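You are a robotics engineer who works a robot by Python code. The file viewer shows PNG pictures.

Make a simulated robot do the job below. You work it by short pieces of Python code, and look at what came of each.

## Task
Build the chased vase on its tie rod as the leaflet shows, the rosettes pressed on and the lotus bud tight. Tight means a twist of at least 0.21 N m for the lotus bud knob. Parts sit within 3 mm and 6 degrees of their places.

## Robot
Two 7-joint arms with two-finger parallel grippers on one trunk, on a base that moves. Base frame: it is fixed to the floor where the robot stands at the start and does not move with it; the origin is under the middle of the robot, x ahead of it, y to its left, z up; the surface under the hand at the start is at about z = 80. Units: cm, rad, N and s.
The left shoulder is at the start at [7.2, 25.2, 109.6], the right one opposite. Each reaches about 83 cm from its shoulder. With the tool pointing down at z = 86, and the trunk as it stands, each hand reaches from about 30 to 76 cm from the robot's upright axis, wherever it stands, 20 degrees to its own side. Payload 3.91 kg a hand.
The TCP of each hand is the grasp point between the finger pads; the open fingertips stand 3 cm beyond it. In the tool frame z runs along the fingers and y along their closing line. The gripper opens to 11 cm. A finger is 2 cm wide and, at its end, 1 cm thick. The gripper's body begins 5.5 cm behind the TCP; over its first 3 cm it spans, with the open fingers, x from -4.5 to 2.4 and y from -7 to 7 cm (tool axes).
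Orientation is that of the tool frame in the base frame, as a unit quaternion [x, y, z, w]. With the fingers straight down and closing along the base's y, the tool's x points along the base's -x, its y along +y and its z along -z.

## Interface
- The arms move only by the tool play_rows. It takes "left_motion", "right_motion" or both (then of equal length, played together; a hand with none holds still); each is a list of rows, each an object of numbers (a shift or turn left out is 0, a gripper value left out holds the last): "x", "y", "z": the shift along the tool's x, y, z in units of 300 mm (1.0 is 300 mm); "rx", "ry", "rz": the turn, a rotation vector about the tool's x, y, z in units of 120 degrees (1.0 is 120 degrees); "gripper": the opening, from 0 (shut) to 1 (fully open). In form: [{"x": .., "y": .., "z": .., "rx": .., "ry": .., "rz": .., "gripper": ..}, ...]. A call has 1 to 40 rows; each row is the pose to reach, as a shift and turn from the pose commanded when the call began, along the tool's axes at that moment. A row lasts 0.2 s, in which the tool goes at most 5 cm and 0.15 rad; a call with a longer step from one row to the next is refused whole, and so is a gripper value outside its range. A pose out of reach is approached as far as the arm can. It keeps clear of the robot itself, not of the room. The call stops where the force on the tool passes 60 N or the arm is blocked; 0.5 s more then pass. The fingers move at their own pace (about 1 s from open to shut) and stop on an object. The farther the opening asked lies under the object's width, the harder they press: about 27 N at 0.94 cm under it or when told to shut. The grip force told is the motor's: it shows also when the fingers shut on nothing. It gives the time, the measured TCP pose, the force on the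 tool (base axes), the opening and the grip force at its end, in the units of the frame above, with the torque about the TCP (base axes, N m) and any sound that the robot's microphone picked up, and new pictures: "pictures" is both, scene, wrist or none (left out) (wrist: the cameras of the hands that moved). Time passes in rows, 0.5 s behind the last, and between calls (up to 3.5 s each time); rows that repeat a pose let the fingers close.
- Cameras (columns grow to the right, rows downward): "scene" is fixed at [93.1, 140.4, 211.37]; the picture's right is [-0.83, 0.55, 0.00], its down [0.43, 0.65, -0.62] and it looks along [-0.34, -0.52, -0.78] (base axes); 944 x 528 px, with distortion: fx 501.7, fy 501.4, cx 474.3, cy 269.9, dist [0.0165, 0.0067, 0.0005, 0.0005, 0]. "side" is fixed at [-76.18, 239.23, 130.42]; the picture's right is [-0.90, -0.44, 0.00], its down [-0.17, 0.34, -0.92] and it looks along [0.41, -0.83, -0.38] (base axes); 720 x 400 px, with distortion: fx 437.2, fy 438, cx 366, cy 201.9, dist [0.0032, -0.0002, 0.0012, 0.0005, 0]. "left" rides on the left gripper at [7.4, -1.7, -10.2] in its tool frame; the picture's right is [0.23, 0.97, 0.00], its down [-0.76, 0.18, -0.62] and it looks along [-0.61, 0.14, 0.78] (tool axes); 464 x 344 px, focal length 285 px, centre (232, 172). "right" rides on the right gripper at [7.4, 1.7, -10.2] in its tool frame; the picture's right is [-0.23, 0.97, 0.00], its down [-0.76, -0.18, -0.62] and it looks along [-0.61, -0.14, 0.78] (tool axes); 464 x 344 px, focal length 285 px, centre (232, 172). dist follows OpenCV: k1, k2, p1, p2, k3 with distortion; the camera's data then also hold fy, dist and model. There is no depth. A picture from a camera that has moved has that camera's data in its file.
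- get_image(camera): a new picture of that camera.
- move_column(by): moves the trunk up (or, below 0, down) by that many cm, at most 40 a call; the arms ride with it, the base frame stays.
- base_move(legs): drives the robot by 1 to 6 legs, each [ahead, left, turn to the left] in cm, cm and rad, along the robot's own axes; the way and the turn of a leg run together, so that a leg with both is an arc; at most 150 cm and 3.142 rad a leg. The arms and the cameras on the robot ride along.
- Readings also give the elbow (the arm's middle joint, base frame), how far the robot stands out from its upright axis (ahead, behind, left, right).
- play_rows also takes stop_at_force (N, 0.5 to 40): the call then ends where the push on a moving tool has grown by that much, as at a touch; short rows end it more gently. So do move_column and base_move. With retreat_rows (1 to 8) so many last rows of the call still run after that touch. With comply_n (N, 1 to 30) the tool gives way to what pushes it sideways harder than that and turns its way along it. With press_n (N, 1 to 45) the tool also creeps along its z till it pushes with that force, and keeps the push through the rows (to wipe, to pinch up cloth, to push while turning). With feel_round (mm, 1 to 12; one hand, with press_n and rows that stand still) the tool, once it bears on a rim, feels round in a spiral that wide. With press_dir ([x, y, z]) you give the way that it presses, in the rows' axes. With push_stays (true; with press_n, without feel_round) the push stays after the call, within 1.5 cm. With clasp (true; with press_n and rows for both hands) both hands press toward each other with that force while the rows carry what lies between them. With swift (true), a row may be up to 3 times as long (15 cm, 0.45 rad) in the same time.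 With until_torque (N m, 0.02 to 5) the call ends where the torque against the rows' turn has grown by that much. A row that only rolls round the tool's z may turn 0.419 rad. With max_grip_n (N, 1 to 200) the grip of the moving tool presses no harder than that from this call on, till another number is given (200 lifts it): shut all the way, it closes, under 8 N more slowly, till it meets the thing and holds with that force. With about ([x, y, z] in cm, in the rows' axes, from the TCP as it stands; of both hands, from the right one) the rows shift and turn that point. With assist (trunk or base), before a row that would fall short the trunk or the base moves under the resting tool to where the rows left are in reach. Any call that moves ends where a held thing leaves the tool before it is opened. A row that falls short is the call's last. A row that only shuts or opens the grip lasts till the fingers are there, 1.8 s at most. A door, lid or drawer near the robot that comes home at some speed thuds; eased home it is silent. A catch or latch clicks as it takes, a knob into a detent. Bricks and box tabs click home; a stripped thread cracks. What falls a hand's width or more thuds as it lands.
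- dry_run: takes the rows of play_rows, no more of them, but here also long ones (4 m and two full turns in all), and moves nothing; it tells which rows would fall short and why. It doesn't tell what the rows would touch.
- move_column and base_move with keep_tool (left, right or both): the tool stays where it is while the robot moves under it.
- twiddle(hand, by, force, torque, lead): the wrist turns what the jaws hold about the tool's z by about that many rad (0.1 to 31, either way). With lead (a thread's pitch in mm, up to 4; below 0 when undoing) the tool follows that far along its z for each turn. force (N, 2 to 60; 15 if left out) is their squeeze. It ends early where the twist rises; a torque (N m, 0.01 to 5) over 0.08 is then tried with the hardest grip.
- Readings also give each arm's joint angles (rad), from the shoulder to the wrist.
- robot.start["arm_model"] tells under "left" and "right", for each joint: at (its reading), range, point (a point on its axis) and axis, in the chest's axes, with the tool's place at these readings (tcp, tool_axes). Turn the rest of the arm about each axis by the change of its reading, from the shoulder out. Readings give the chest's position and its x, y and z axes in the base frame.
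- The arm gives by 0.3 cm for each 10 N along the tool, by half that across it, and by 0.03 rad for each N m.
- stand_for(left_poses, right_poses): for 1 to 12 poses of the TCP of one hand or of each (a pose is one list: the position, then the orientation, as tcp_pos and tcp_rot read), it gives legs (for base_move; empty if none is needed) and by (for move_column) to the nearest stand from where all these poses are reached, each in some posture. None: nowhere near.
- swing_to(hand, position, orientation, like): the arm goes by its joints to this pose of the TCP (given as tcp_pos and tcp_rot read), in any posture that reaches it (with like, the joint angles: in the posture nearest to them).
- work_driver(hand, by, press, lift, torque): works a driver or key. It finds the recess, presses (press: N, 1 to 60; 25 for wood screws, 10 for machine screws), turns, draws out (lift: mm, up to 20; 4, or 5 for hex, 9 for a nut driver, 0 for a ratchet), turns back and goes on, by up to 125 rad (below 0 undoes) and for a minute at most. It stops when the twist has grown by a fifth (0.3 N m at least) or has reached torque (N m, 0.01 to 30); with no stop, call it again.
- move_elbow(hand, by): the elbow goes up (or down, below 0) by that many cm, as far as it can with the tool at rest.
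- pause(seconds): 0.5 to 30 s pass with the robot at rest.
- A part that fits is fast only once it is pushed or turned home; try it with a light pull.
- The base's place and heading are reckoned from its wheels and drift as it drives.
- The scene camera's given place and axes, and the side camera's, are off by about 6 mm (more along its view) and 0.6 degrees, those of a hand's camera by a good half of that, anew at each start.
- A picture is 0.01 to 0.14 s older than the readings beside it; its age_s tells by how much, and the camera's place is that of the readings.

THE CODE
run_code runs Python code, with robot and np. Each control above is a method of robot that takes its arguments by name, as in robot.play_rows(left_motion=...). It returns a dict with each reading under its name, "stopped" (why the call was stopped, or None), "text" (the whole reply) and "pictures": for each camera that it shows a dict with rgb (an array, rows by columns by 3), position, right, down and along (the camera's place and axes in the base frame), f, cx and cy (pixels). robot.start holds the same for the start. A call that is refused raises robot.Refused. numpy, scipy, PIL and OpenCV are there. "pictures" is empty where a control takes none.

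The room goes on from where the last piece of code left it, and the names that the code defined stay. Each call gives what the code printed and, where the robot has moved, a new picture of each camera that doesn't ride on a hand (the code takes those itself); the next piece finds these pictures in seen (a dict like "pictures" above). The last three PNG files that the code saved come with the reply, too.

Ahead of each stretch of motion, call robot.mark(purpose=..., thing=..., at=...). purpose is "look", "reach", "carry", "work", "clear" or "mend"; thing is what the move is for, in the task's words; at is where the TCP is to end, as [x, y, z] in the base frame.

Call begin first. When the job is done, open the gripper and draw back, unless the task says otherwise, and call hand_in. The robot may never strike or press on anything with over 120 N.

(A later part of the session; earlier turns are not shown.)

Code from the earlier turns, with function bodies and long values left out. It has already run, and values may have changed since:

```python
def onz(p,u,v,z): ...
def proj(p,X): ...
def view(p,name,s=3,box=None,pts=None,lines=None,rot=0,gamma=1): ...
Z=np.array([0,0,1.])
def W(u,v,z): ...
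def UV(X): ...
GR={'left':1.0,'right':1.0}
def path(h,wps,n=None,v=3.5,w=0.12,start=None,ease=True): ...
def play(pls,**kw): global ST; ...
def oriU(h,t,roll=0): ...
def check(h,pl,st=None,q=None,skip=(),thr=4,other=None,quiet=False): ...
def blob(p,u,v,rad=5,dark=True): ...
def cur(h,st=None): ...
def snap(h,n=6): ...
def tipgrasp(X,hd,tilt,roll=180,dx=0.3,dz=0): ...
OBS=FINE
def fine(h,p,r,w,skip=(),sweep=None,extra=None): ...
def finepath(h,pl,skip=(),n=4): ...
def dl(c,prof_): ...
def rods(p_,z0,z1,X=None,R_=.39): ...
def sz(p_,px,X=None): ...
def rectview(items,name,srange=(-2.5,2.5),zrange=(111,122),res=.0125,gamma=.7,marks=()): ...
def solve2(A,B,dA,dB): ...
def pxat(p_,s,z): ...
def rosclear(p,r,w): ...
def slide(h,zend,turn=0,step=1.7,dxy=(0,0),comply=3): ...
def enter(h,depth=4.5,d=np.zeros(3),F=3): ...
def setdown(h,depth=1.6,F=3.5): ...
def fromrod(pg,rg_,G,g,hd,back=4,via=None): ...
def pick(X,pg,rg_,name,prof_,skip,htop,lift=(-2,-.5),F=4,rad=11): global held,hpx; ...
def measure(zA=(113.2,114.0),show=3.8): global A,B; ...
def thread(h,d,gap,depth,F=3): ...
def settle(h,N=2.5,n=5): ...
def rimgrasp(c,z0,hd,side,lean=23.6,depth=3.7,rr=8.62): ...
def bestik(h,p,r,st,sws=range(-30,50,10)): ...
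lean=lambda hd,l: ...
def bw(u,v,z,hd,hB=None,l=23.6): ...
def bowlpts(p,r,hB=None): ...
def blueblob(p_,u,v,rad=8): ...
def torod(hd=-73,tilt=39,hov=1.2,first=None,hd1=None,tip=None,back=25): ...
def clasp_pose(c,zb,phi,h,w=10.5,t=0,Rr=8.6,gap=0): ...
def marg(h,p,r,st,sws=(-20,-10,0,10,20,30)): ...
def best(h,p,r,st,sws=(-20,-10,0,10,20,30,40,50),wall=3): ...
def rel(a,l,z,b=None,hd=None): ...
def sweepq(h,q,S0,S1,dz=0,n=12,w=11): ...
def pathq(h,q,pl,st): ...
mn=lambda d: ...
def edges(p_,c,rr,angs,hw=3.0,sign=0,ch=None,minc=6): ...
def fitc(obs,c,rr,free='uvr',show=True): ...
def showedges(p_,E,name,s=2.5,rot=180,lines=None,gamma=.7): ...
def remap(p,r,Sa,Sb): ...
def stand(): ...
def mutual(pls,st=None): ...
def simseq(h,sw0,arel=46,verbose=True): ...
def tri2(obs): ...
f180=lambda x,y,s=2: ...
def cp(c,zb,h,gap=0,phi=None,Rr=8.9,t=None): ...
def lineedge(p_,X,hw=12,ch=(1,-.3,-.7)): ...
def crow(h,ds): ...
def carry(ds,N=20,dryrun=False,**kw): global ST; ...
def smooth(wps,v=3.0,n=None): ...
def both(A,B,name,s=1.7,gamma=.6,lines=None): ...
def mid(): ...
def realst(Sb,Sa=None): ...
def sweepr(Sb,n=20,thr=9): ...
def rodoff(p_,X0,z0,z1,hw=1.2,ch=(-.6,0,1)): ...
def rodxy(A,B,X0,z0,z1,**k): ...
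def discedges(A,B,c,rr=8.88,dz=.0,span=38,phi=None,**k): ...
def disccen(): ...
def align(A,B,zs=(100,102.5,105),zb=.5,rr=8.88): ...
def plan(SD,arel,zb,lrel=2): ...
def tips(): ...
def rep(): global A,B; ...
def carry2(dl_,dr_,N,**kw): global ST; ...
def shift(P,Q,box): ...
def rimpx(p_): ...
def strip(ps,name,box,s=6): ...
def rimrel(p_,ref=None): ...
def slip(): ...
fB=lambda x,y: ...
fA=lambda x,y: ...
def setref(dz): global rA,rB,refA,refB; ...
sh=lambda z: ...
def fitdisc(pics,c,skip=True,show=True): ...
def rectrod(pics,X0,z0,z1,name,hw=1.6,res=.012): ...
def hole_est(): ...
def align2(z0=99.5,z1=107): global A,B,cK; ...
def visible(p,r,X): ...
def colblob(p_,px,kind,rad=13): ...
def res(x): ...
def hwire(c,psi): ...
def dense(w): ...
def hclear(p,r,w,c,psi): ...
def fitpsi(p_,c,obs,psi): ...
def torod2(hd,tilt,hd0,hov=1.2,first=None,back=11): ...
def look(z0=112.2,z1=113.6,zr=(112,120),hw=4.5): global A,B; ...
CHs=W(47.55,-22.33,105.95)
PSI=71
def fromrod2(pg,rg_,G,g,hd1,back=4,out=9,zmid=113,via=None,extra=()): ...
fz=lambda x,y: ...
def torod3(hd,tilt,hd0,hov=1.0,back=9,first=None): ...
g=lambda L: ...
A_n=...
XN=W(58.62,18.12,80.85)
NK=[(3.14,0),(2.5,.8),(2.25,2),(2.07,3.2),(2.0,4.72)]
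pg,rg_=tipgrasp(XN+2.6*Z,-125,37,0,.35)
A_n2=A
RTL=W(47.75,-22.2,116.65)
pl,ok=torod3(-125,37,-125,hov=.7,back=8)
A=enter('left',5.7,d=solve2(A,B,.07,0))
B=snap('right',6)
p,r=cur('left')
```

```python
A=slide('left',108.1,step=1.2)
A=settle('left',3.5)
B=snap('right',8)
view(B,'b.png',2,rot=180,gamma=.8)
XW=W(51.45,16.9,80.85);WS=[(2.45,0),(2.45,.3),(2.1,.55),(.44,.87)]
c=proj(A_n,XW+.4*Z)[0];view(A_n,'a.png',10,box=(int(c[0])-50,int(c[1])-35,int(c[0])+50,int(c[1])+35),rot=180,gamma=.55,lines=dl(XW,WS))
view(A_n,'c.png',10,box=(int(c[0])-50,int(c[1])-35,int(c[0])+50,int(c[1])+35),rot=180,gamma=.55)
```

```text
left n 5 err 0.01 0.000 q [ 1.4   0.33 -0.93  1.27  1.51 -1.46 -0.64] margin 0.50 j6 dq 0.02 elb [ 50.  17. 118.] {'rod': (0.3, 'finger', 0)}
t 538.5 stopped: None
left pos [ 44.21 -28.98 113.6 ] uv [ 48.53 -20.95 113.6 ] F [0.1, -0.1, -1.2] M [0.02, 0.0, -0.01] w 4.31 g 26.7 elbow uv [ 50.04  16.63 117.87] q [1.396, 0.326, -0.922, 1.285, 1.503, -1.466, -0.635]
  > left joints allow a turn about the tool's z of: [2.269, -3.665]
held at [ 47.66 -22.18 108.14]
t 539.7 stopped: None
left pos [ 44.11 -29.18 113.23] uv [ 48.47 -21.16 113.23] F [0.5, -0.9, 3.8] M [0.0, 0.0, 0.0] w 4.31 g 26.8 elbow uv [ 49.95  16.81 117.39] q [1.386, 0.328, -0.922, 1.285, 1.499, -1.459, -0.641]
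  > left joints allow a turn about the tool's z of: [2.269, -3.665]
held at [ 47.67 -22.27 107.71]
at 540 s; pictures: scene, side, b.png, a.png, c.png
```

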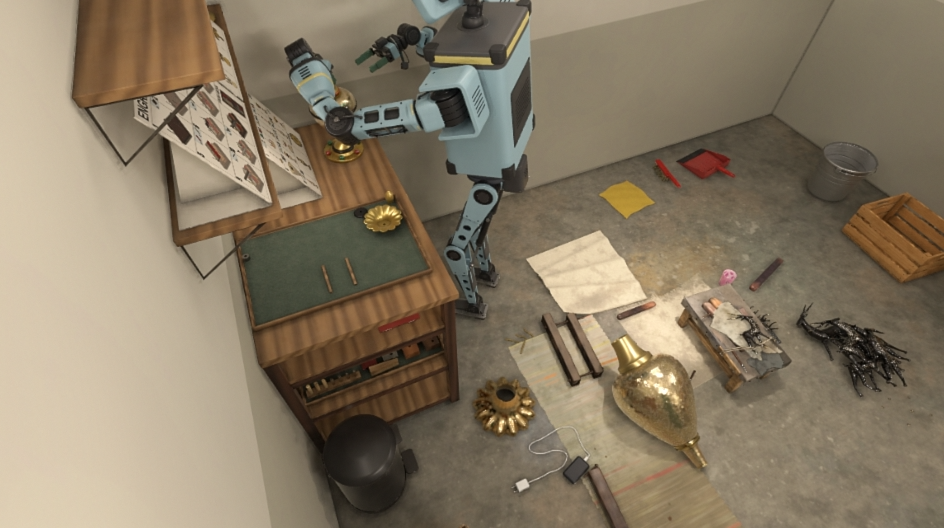

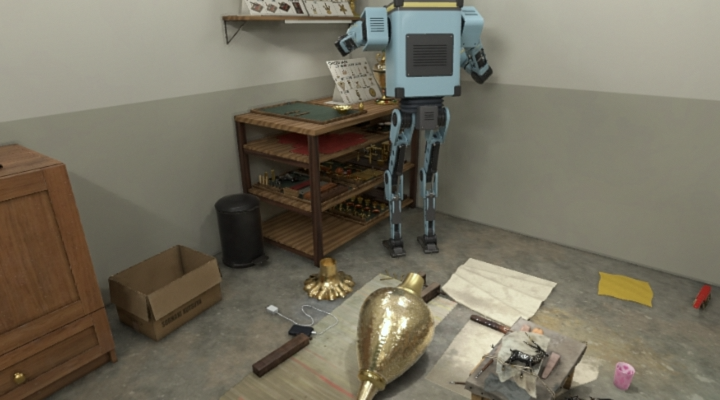

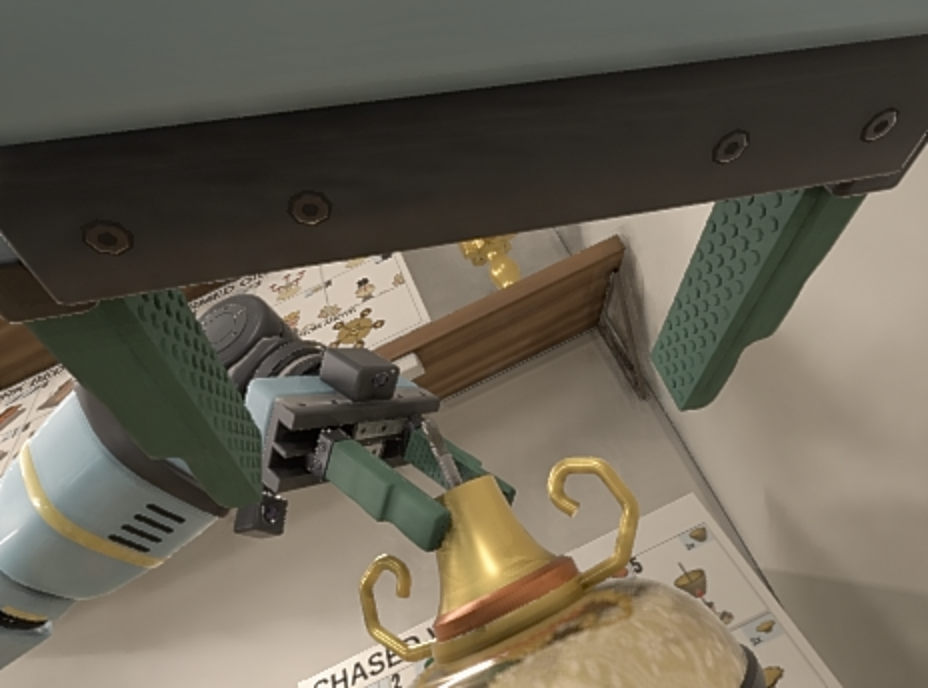

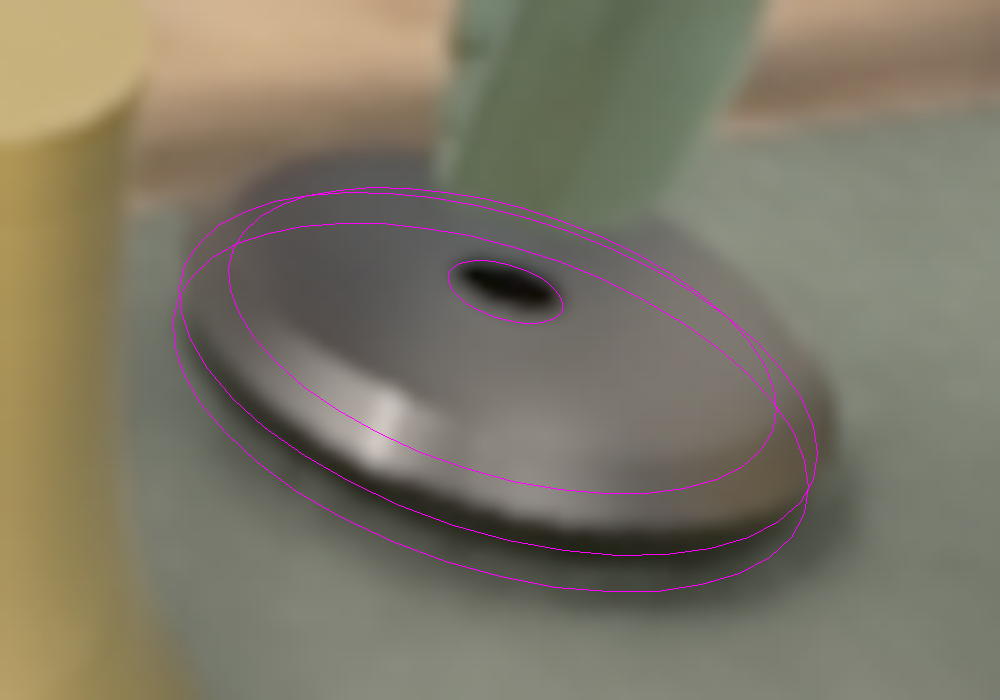

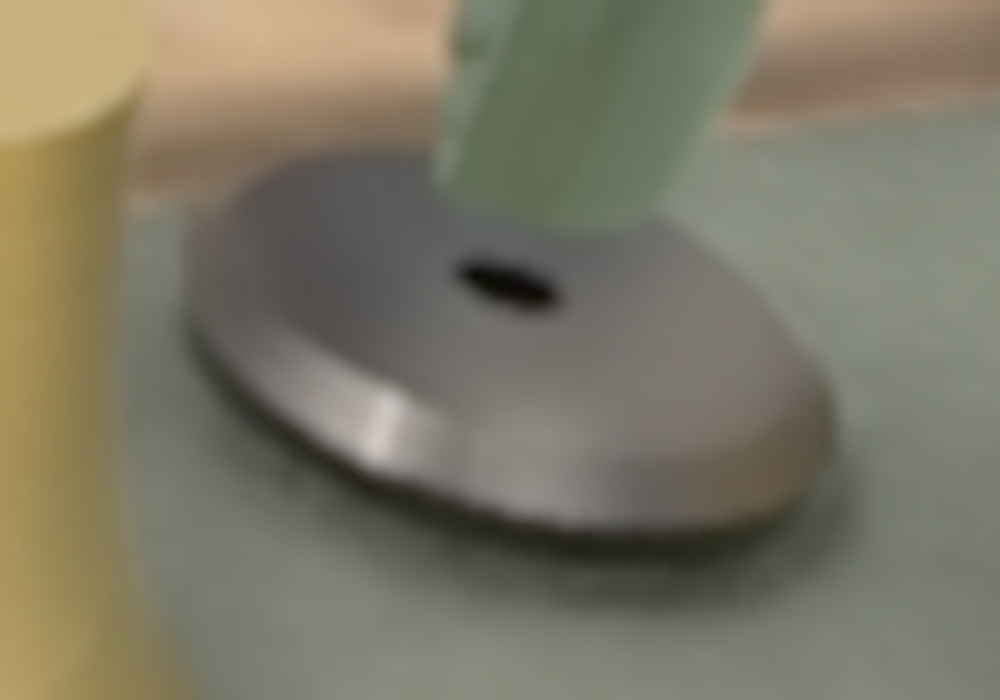

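```python
XD=W(45.5,25.95,80.85);DS=[(2.4,0),(6.75,3.45)]
WS=[(2.5,.42),(2.15,.82),(.44,.82)];XW=W(51.35,16.8,80.85)
rim=[np.array([W(38,13.95,81.75),W(70,13.95,81.75)]),np.array([W(38,13.95,80.85),W(70,13.95,80.85)])]
rim=[np.linspace(a[0],a[1],30) for a in rim]
view(A_n,'a.png',3,rot=180,gamma=.7,lines=dl(XD,DS)+dl(XW,WS)+rim);view(A_n2,'b.png',3,rot=180,gamma=.7,lines=dl(XD,DS)+dl(XW,WS)+rim)
OBS['stack2']=(47.7,-22.2,3.2,112.4)
for tilt in(8,15,22):
  for hd in(-100,-90,-80,-70):
    pg,rg=tipgrasp(XW+.08*Z,hd,tilt,0,.93*np.cos(np.radians(tilt))*.7)
    print(tilt,hd,sorted(fine('left',pg,rg,6.0,skip=('wash',)).items(),key=lambda x:x[1])[:3])
```

```text
8 -100 [('dish', 0.69), ('trayrim', 0.8), ('bud', 4.49)]
8 -90 [('dish', 1.35), ('trayrim', 1.43), ('bud', 4.46)]
8 -80 [('trayrim', 0.8), ('dish', 2.09), ('bud', 4.27)]
8 -70 [('trayrim', 0.18), ('dish', 2.66), ('bud', 3.89)]
15 -100 [('dish', 0.33), ('trayrim', 0.83), ('bud', 5.01)]
15 -90 [('dish', 0.89), ('trayrim', 1.46), ('bud', 4.7)]
15 -80 [('trayrim', 0.83), ('dish', 1.62), ('bud', 4.34)]
15 -70 [('trayrim', 0.25), ('dish', 2.18), ('bud', 3.83)]
22 -100 [('dish', 0.03), ('trayrim', 0.88), ('bud', 5.56)]
22 -90 [('dish', 0.43), ('trayrim', 1.5), ('bud', 4.99)]
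22 -80 [('trayrim', 0.88), ('dish', 1.13), ('bud', 4.48)]
22 -70 [('trayrim', 0.31), ('dish', 1.66), ('bud', 3.87)]
at 540 s; pictures: a.png, b.png
```

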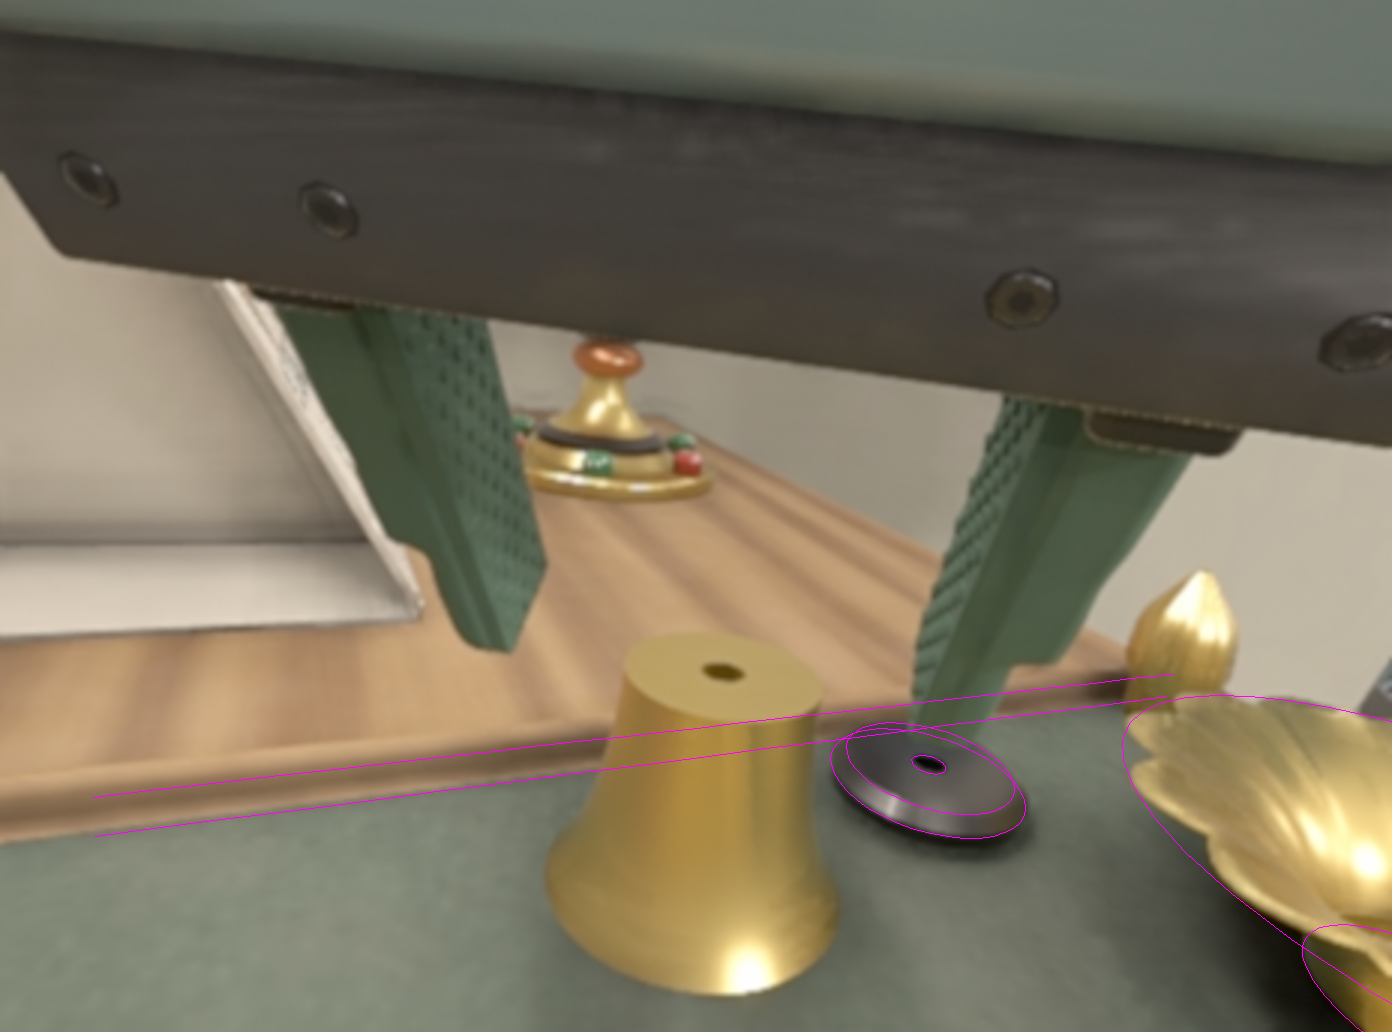

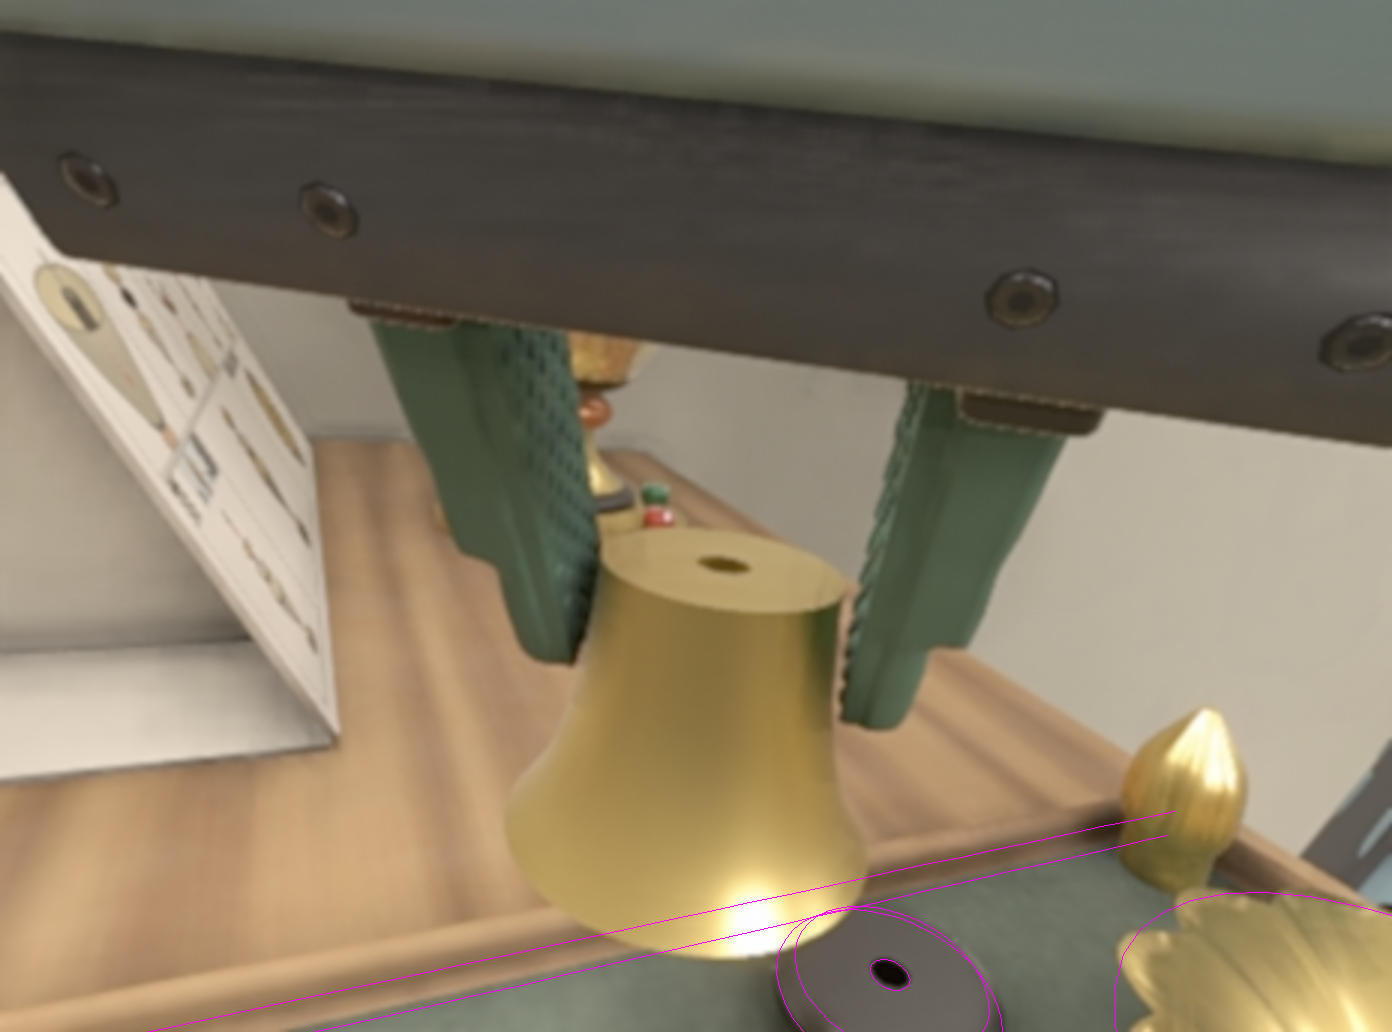

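```python
hd=-86;tilt=15
pg,rg_=tipgrasp(XW+.08*Z,hd,tilt,0,.62)
hw_=rg_.inv().apply(XW-pg);print(hw_,rg_.inv().apply(XW+.42*Z-pg))
pl,ok=fromrod2(pg,rg_,6.1/11,6.3/11,hd,back=4.5,out=7,via=[(W(51.5,-5,116),oriU(-113,30,0),6.2/11),(W(51.5,13,101),oriU(-92,19,0),6.1/11)])
finepath('left',pl[-6:]+[(pg,rg_,6.1/11)],skip=())
qn=check('left',pl+[(pg,rg_,6.1/11)],quiet=True)
for h2 in(-125,-110,-95):
    r2=oriU(h2,tilt,0);pp=path('left',[(W(51,10,102),rg_),(W(49,-6,120),r2),(RTL+1*Z-r2.apply(hw_),r2),(RTL-4.3*Z-r2.apply(hw_),r2)],start=(pg,rg_));check('left',pp,q=qn,thr=8)
GR['left']=0.0
```

```text
[0.35 0.   3.22] [0.24 0.   2.81]
left n 14 err 0.03 0.000 q [ 0.59  1.37 -1.01  2.12  1.11 -0.96 -0.  ] margin 0.28 j4 dq 0.17 elb [ 46.  52. 118.] {'dish': (3.1, 'finger', 13)}
19 every row is in reach
handles [3.38, 3.48, 3.97, 5.4, 5.96, 6.44, 7.97, 10.56, 13.6, 16.72, 20.12]
[('wash', (0.26, 6)), ('dish', (1.17, 6)), ('trayrim', (1.19, 6)), ('bud', (4.67, 6))]
left n 21 err 0.02 0.000 q [ 1.58  0.16 -1.05  1.08  1.37 -1.73 -0.59] margin 0.10 j6 dq 0.19 elb [ 47.  11. 124.] {'rod': (2.8, 'finger', 19), 'table': (2.7, 'finger', 0), 'dish': (1.8, 'finger', 0), 'wash': (2.7, 'finger', 0), 'bud': (4.7, 'finger', 0), 'stack2': (2.3, 'finger', 20)}
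left n 21 err 0.02 0.000 q [ 1.57  0.18 -1.05  1.17  1.32 -1.71 -0.29] margin 0.12 j6 dq 0.18 elb [ 48.  12. 123.] {'rod': (2.8, 'finger', 19), 'table': (2.7, 'finger', 0), 'dish': (1.8, 'finger', 0), 'wash': (2.7, 'finger', 0), 'bud': (4.7, 'finger', 0), 'stack2': (2.3, 'finger', 20)}
left n 21 err 0.02 0.000 q [ 1.56  0.19 -1.06  1.23  1.26 -1.71  0.  ] margin 0.12 j6 dq 0.17 elb [ 48.  12. 123.] {'rod': (2.8, 'finger', 19), 'table': (2.7, 'finger', 0), 'dish': (1.8, 'finger', 0), 'wash': (2.7, 'finger', 0), 'bud': (4.7, 'finger', 0), 'stack2': (2.3, 'finger', 20)}
at 540 s; pictures: scene, side
```

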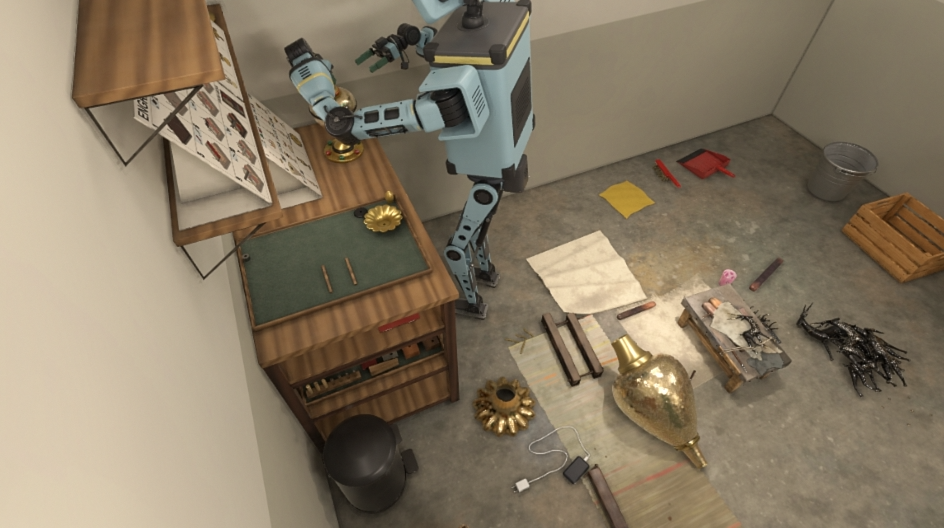

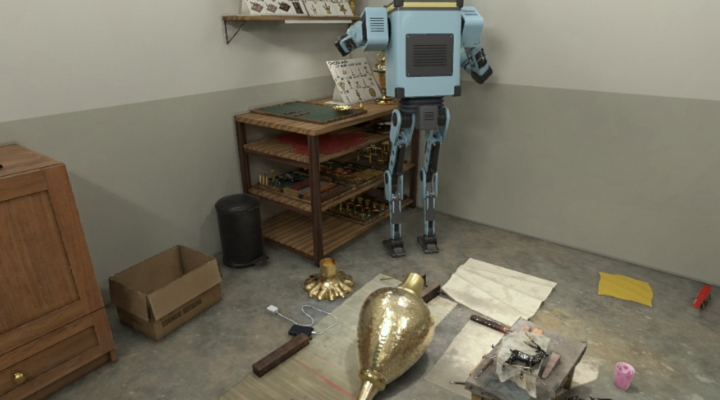

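```python
hd=-85;tilt=17
pg,rg_=tipgrasp(XW+.08*Z,hd,tilt,0,.55)
pl,ok=fromrod2(pg,rg_,6.1/11,6.3/11,hd,back=4.0,out=7,via=[(W(51.5,-5,116),oriU(-113,30,0),6.2/11),(W(51.5,13,101),oriU(-92,20,0),6.1/11)])
finepath('left',pl[-6:]+[(pg,rg_,6.1/11)],skip=())
if ok:
    robot.mark(purpose='clear',thing='neck',at=pl[6][0].tolist())
    play({'left':pl[:7]})
    robot.mark(purpose='reach',thing='black washer',at=pg.tolist())
    play({'left':pl[7:]})
    A=snap('left',10);A_w=A;B=snap('right',8)
    view(A,'a.png',2.5,rot=180,gamma=.7,lines=dl(XW,WS)+dl(XD,DS)+rim);view(B,'b.png',2,rot=180,gamma=.8)
```

```text
left n 14 err 0.01 0.000 q [ 0.57  1.38 -1.02  2.12  1.09 -0.9   0.01] margin 0.27 j4 dq 0.18 elb [ 46.  52. 119.] {'dish': (2.6, 'finger', 13)}
19 every row is in reach
handles [3.38, 3.48, 3.98, 5.4, 5.99, 6.45, 8.08, 10.72, 13.81, 16.97, 20.42]
[('wash', (0.26, 6)), ('trayrim', (1.07, 6)), ('dish', (1.18, 6)), ('bud', (4.67, 6))]
t 542.8 stopped: None
left pos [ 49.02 -18.45 117.53] uv [ 51.46  -9.75 117.53] F [0.1, -1.4, -0.1] M [0.01, 0.01, 0.01] w 6.29 g 0.2 elbow uv [ 53.26  25.71 118.15] q [1.37, 0.616, -0.831, 1.635, 1.55, -1.607, -0.407]
  > left joints allow a turn about the tool's z of: [2.443, -3.316]
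t 545.6 stopped: None
left pos [53.78  9.5  87.82] uv [51.35 18.6  87.82] F [0.2, 0.5, 0.3] M [0.02, 0.03, 0.02] w 6.11 g 0.0 elbow uv [ 45.91  52.05 118.39] q [0.527, 1.374, -0.977, 2.114, 1.094, -0.901, 0.005]
  > left joints allow a turn about the tool's z of: [2.967, -2.967]
at 546 s; pictures: scene, side, a.png, b.png
```

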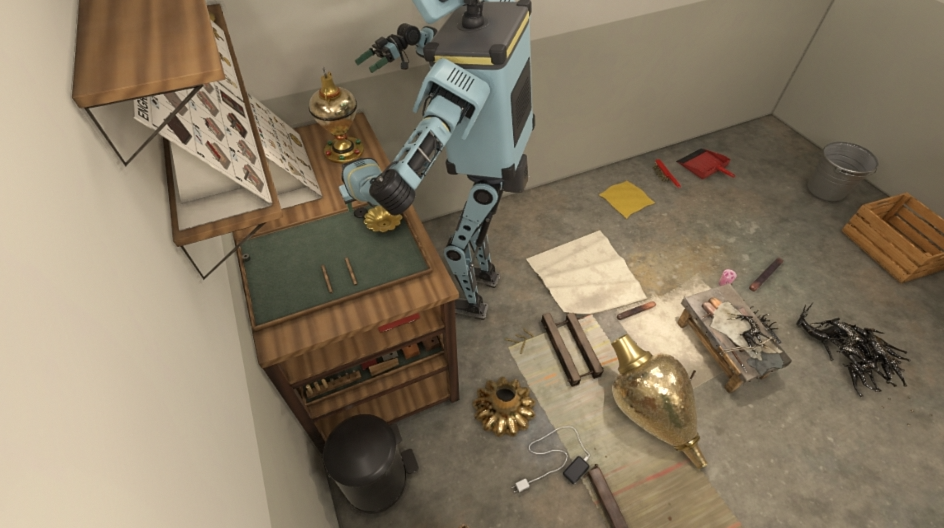

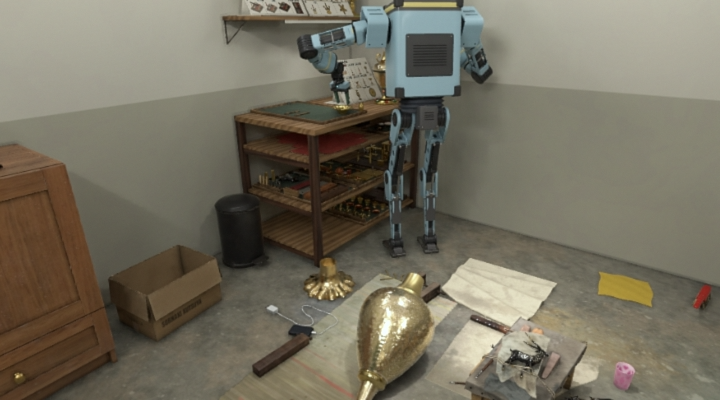

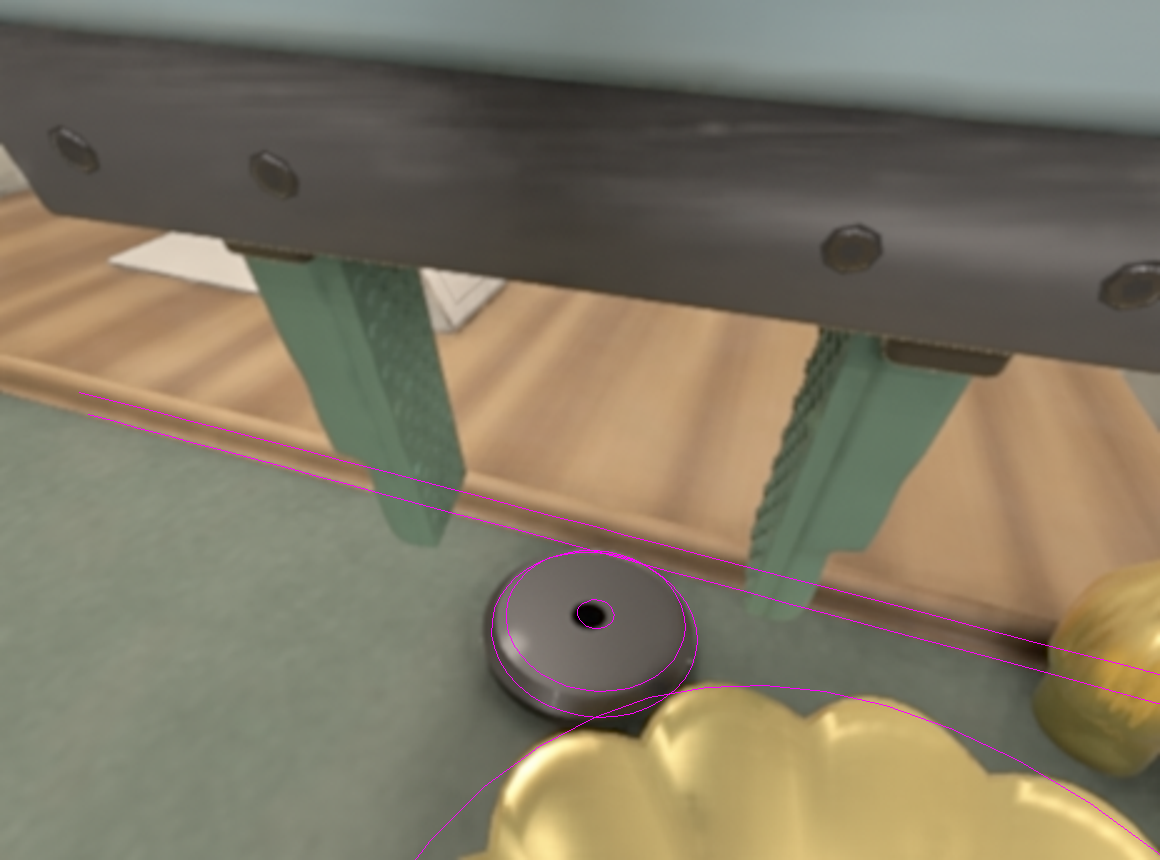

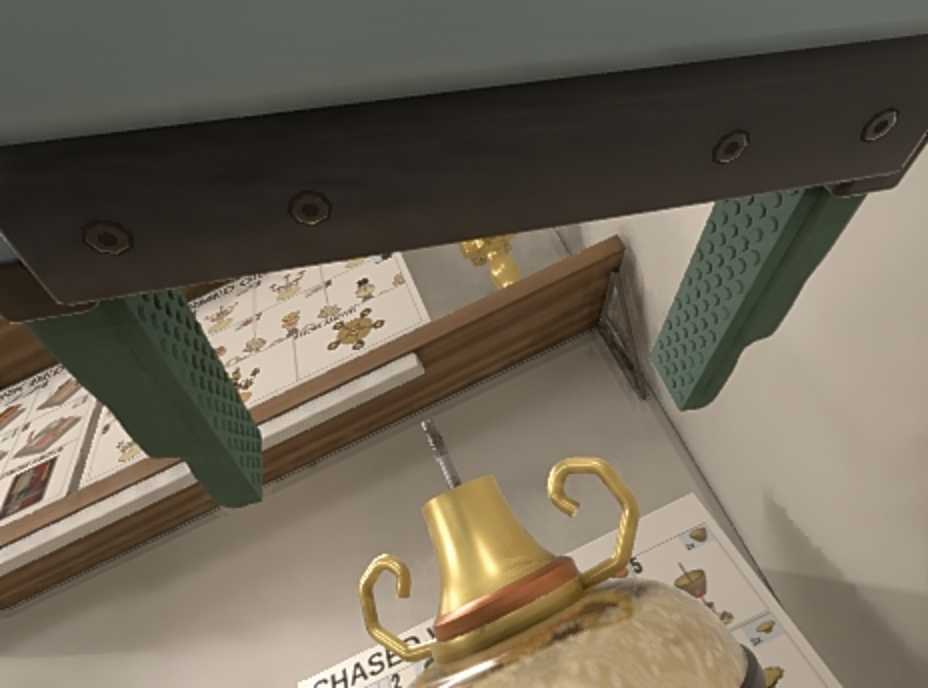

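```python
hw1=blob(A_w,*f180(590,615,2.5),rad=9)
PW=tri2([(A_w,hw1),(A_n,f180(774,636,2.5))])
XW=onz(A_w,*hw1,81.68);XW[2]=80.85;print(UV(XW));WS=[(2.58,.42),(2.2,.83),(.44,.83)]
pg,rg_=tipgrasp(XW+.08*Z,-85,17,0,.55)
robot.mark(purpose='reach',thing='black washer',at=pg.tolist())
ok=pick(XW,pg,rg_,'black washer',WS,('wash',),.83,lift=(0,0),rad=11)
A=snap('left',8);A_w2=A
```

```text
tri [51.48 16.97 81.78] [[-0.0, 0.8], [-0.3, -0.5]] [[51.47, 17.02], [51.46, 16.9]]
[51.49 16.93 80.85]
[('dish', (1.07, 3)), ('trayrim', (1.21, 5)), ('bud', (4.8, 5)), ('slat1', (15.08, 5))]
t 547.8 stopped: None
left pos [53.63  8.35 84.07] uv [51.4  17.45 84.07] F [-0.1, 0.3, 0.3] M [0.02, -0.03, 0.02] w 6.11 g 0.1 elbow uv [ 46.04  49.8  115.61] q [0.546, 1.279, -1.047, 2.023, 1.023, -0.883, 0.009]
  > left joints allow a turn about the tool's z of: [3.142, -4.189]
lowz 80.94279534628984 err [ 0.09  0.01 -0.01]
t 548.8 stopped: None
left pos [53.65  8.34 84.07] uv [51.42 17.44 84.07] F [-0.3, -0.8, 0.2] M [0.03, -0.03, 0.03] w 4.95 g 27.1 elbow uv [ 46.04  49.8  115.61] q [0.546, 1.279, -1.045, 2.023, 1.023, -0.883, 0.009]
  > left joints allow a turn about the tool's z of: [3.142, -4.189]
[ 0.51 -0.01  3.2 ] 80.94263680052315
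(np.float64(225.99898064785765), np.float64(130.54394125802702))
t 550.2 stopped: None
left pos [53.63  8.26 89.99] uv [51.41 17.36 89.99] F [0.3, 0.6, -0.7] M [0.01, 0.0, 0.01] w 4.95 g 27.0 elbow uv [ 46.49  51.59 118.84] q [0.607, 1.372, -0.984, 2.147, 1.126, -0.976, 0.023]
  > left joints allow a turn about the tool's z of: [2.967, -2.967]
(np.float64(225.92050754664552), np.float64(130.52466866777263))
at 550 s; pictures: scene, side, b.png, a.png
```

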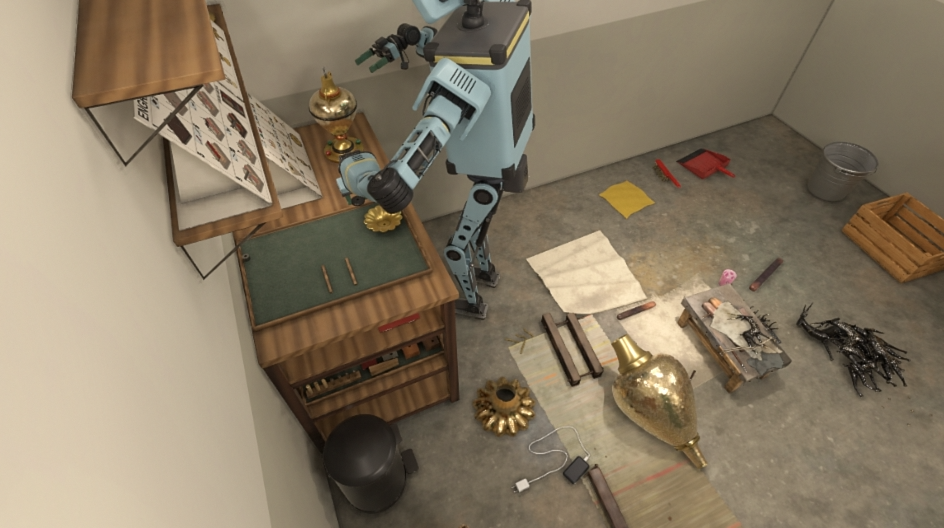

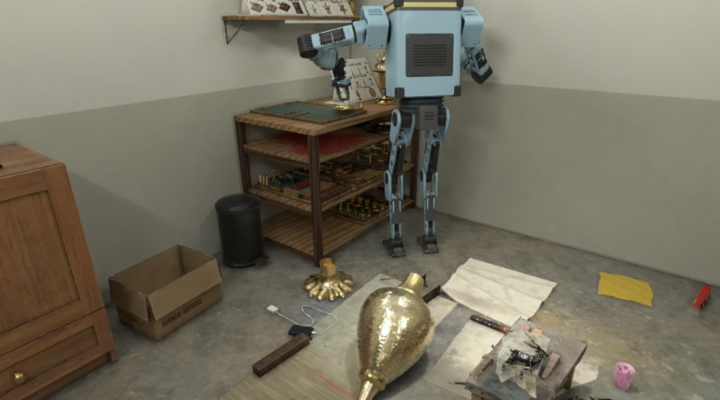

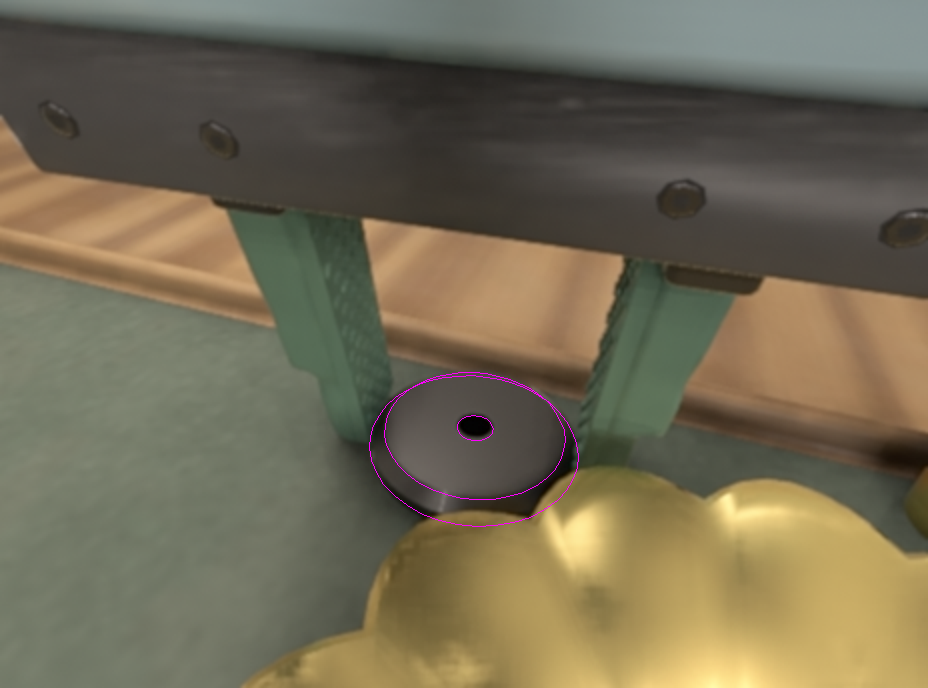

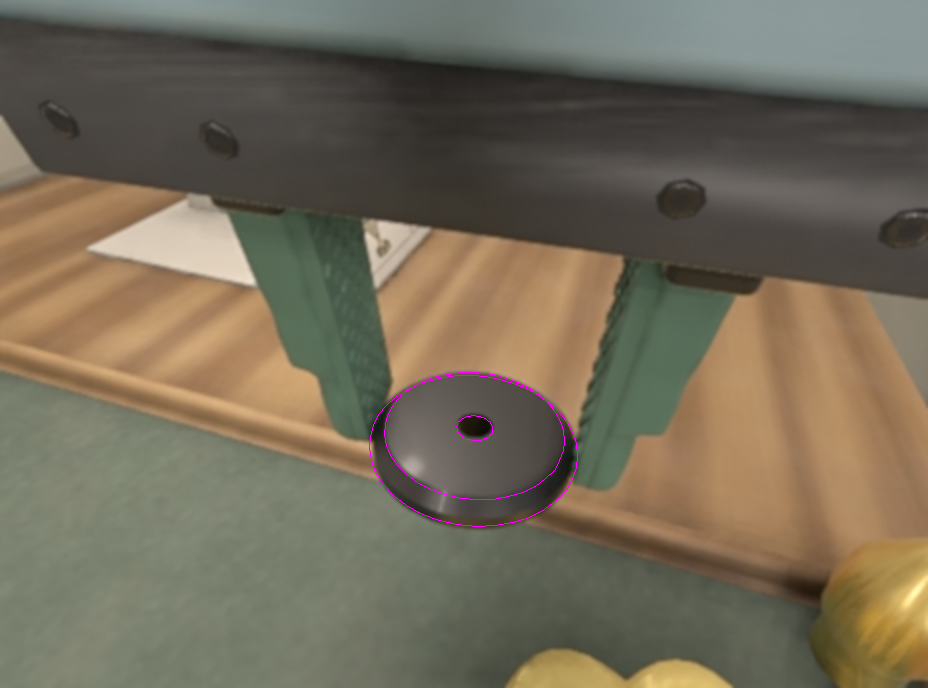

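```python
OBS.pop('wash',None)
pl,ok=torod3(-110,17,-85,hov=.7,back=4.5)
if ok:
    play({'left':pl})
    print(look(112.8,114.0,zr=(111,120),hw=4.5))
    view(B,'b.png',2,rot=180,gamma=.8)
```

```text
left n 17 err 0.00 0.000 q [ 1.65  0.17 -1.01  1.14  1.36 -1.76 -0.29] margin 0.14 j6 dq 0.16 elb [ 48.  11. 126.] {'rod': (3.0, 'finger', 16)}
every row is in reach
[[51.4, 16.6, 88.2], [51.0, 14.7, 94.5], [50.7, 11.7, 101.1], [50.5, 7.2, 107.5], [50.3, 1.8, 113.0], [49.7, -4.2, 116.5], [48.6, -11.5, 118.9], [47.9, -18.9, 118.9], [47.8, -22.2, 117.4]]
t 554.1 stopped: None
left pos [ 43.47 -29.67 120.6 ] uv [ 47.92 -21.75 120.6 ] F [0.4, 0.0, -0.5] M [-0.03, 0.01, 0.01] w 4.95 g 26.8 elbow uv [ 48.29  12.03 126.96] q [1.682, 0.192, -1.087, 1.145, 1.431, -1.71, -0.274]
  > left joints allow a turn about the tool's z of: [2.618, -3.316]
held at [ 47.74 -22.17 117.4 ]
A rod (np.float64(-0.08), np.float64(0.36)) hole (0.02, 118.28) B rod (np.float64(0.02), np.float64(0.36)) px0 1080 cm/px 0.0125
(np.float64(-0.1), np.float64(0.02))
at 554 s; pictures: scene, side, a.png, b.png
```

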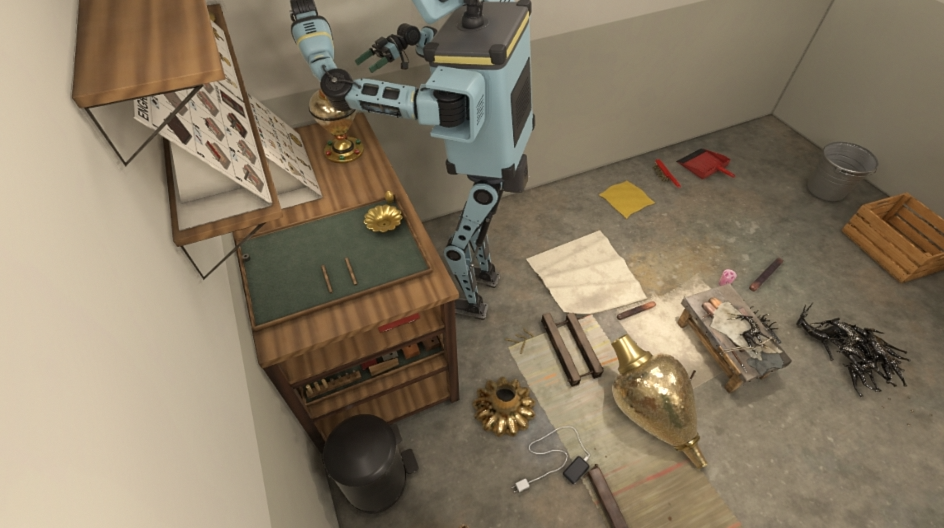

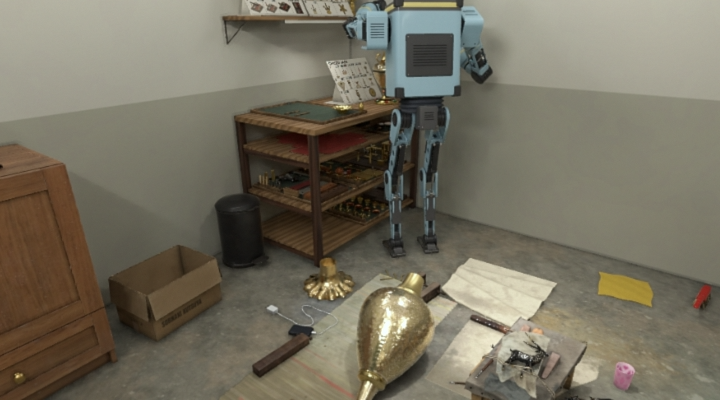

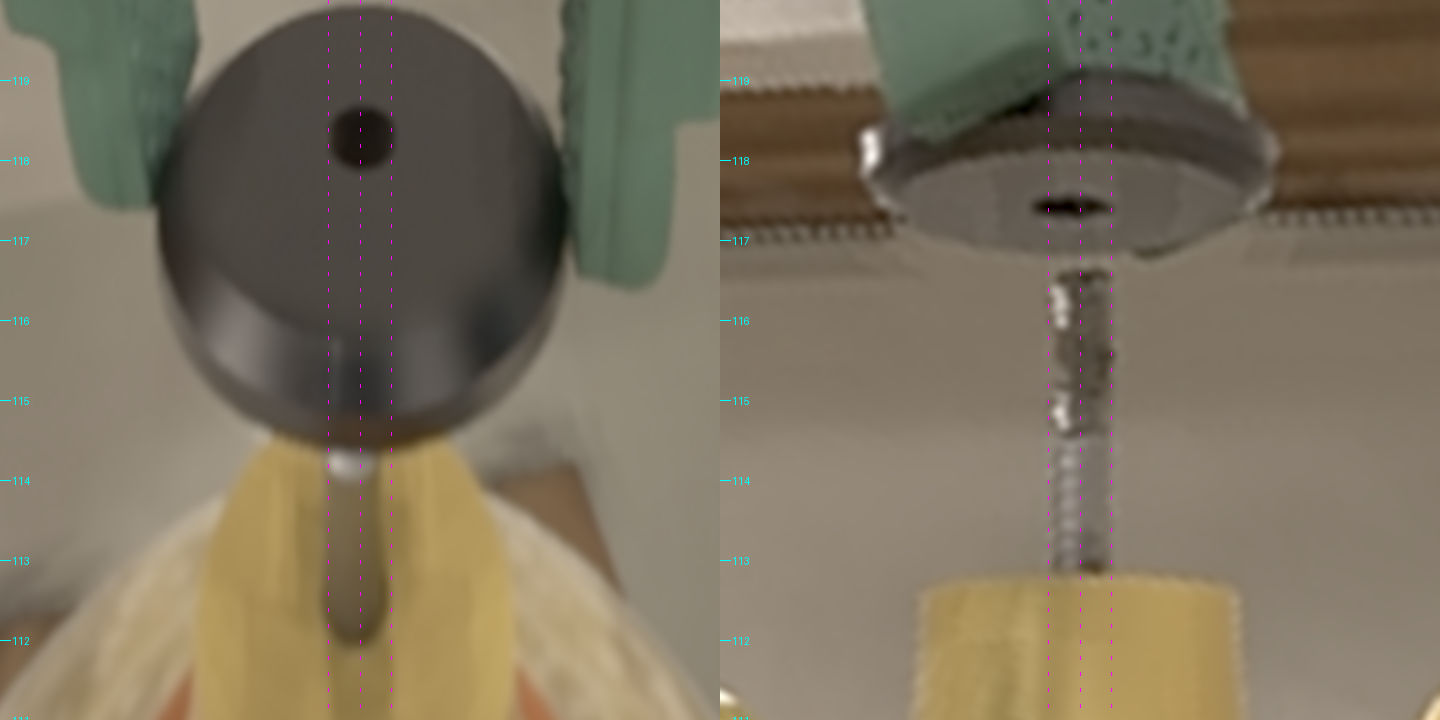

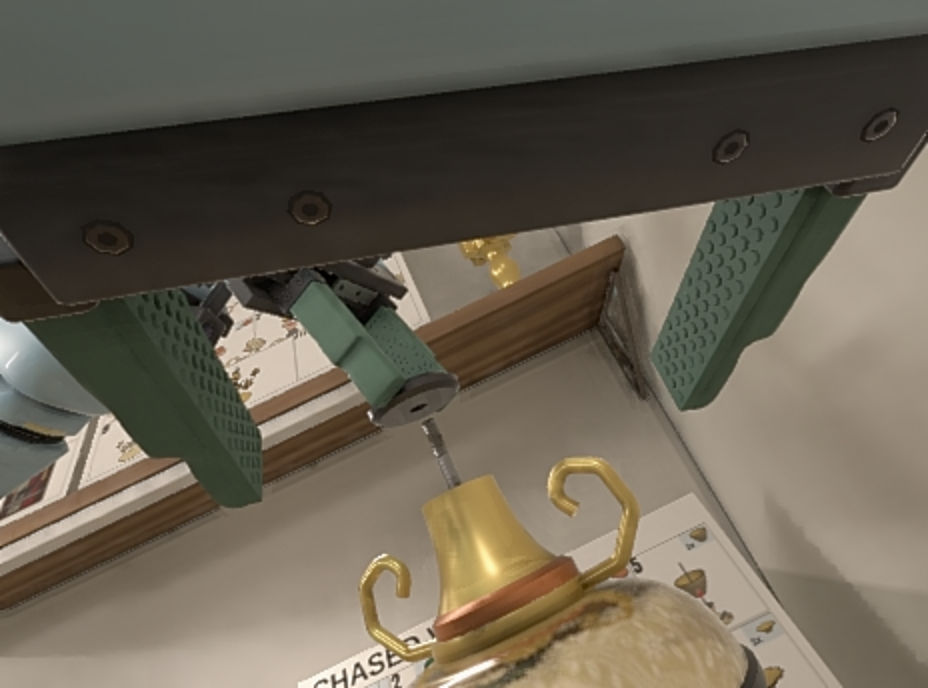

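```python
p,r=cur('left');d=solve2(A,B,-.11,.13);print(UV(d))
play({'left':path('left',[(p+d-.45*Z,r)],n=3)})
print(look(112.8,113.6,zr=(111,120),hw=4.5))
```

```text
[ 0.09 -0.12  0.  ]
t 554.9 stopped: None
left pos [ 43.46 -29.62 120.19] uv [ 47.91 -21.71 120.19] F [-1.2, -0.5, -1.0] M [0.01, 0.04, 0.02] w 4.95 g 26.9 elbow uv [ 48.31  12.1  126.46] q [1.676, 0.194, -1.091, 1.141, 1.426, -1.703, -0.279]
  > left joints allow a turn about the tool's z of: [2.618, -3.316]
held at [ 47.8  -22.14 116.97]
A rod (np.float64(0.02), np.float64(0.36)) hole (-0.028, 117.8) B rod (np.float64(0.0), np.float64(0.36)) px0 1080 cm/px 0.0125
(np.float64(0.048), np.float64(0.0))
at 555 s; pictures: scene, side, a.png
```

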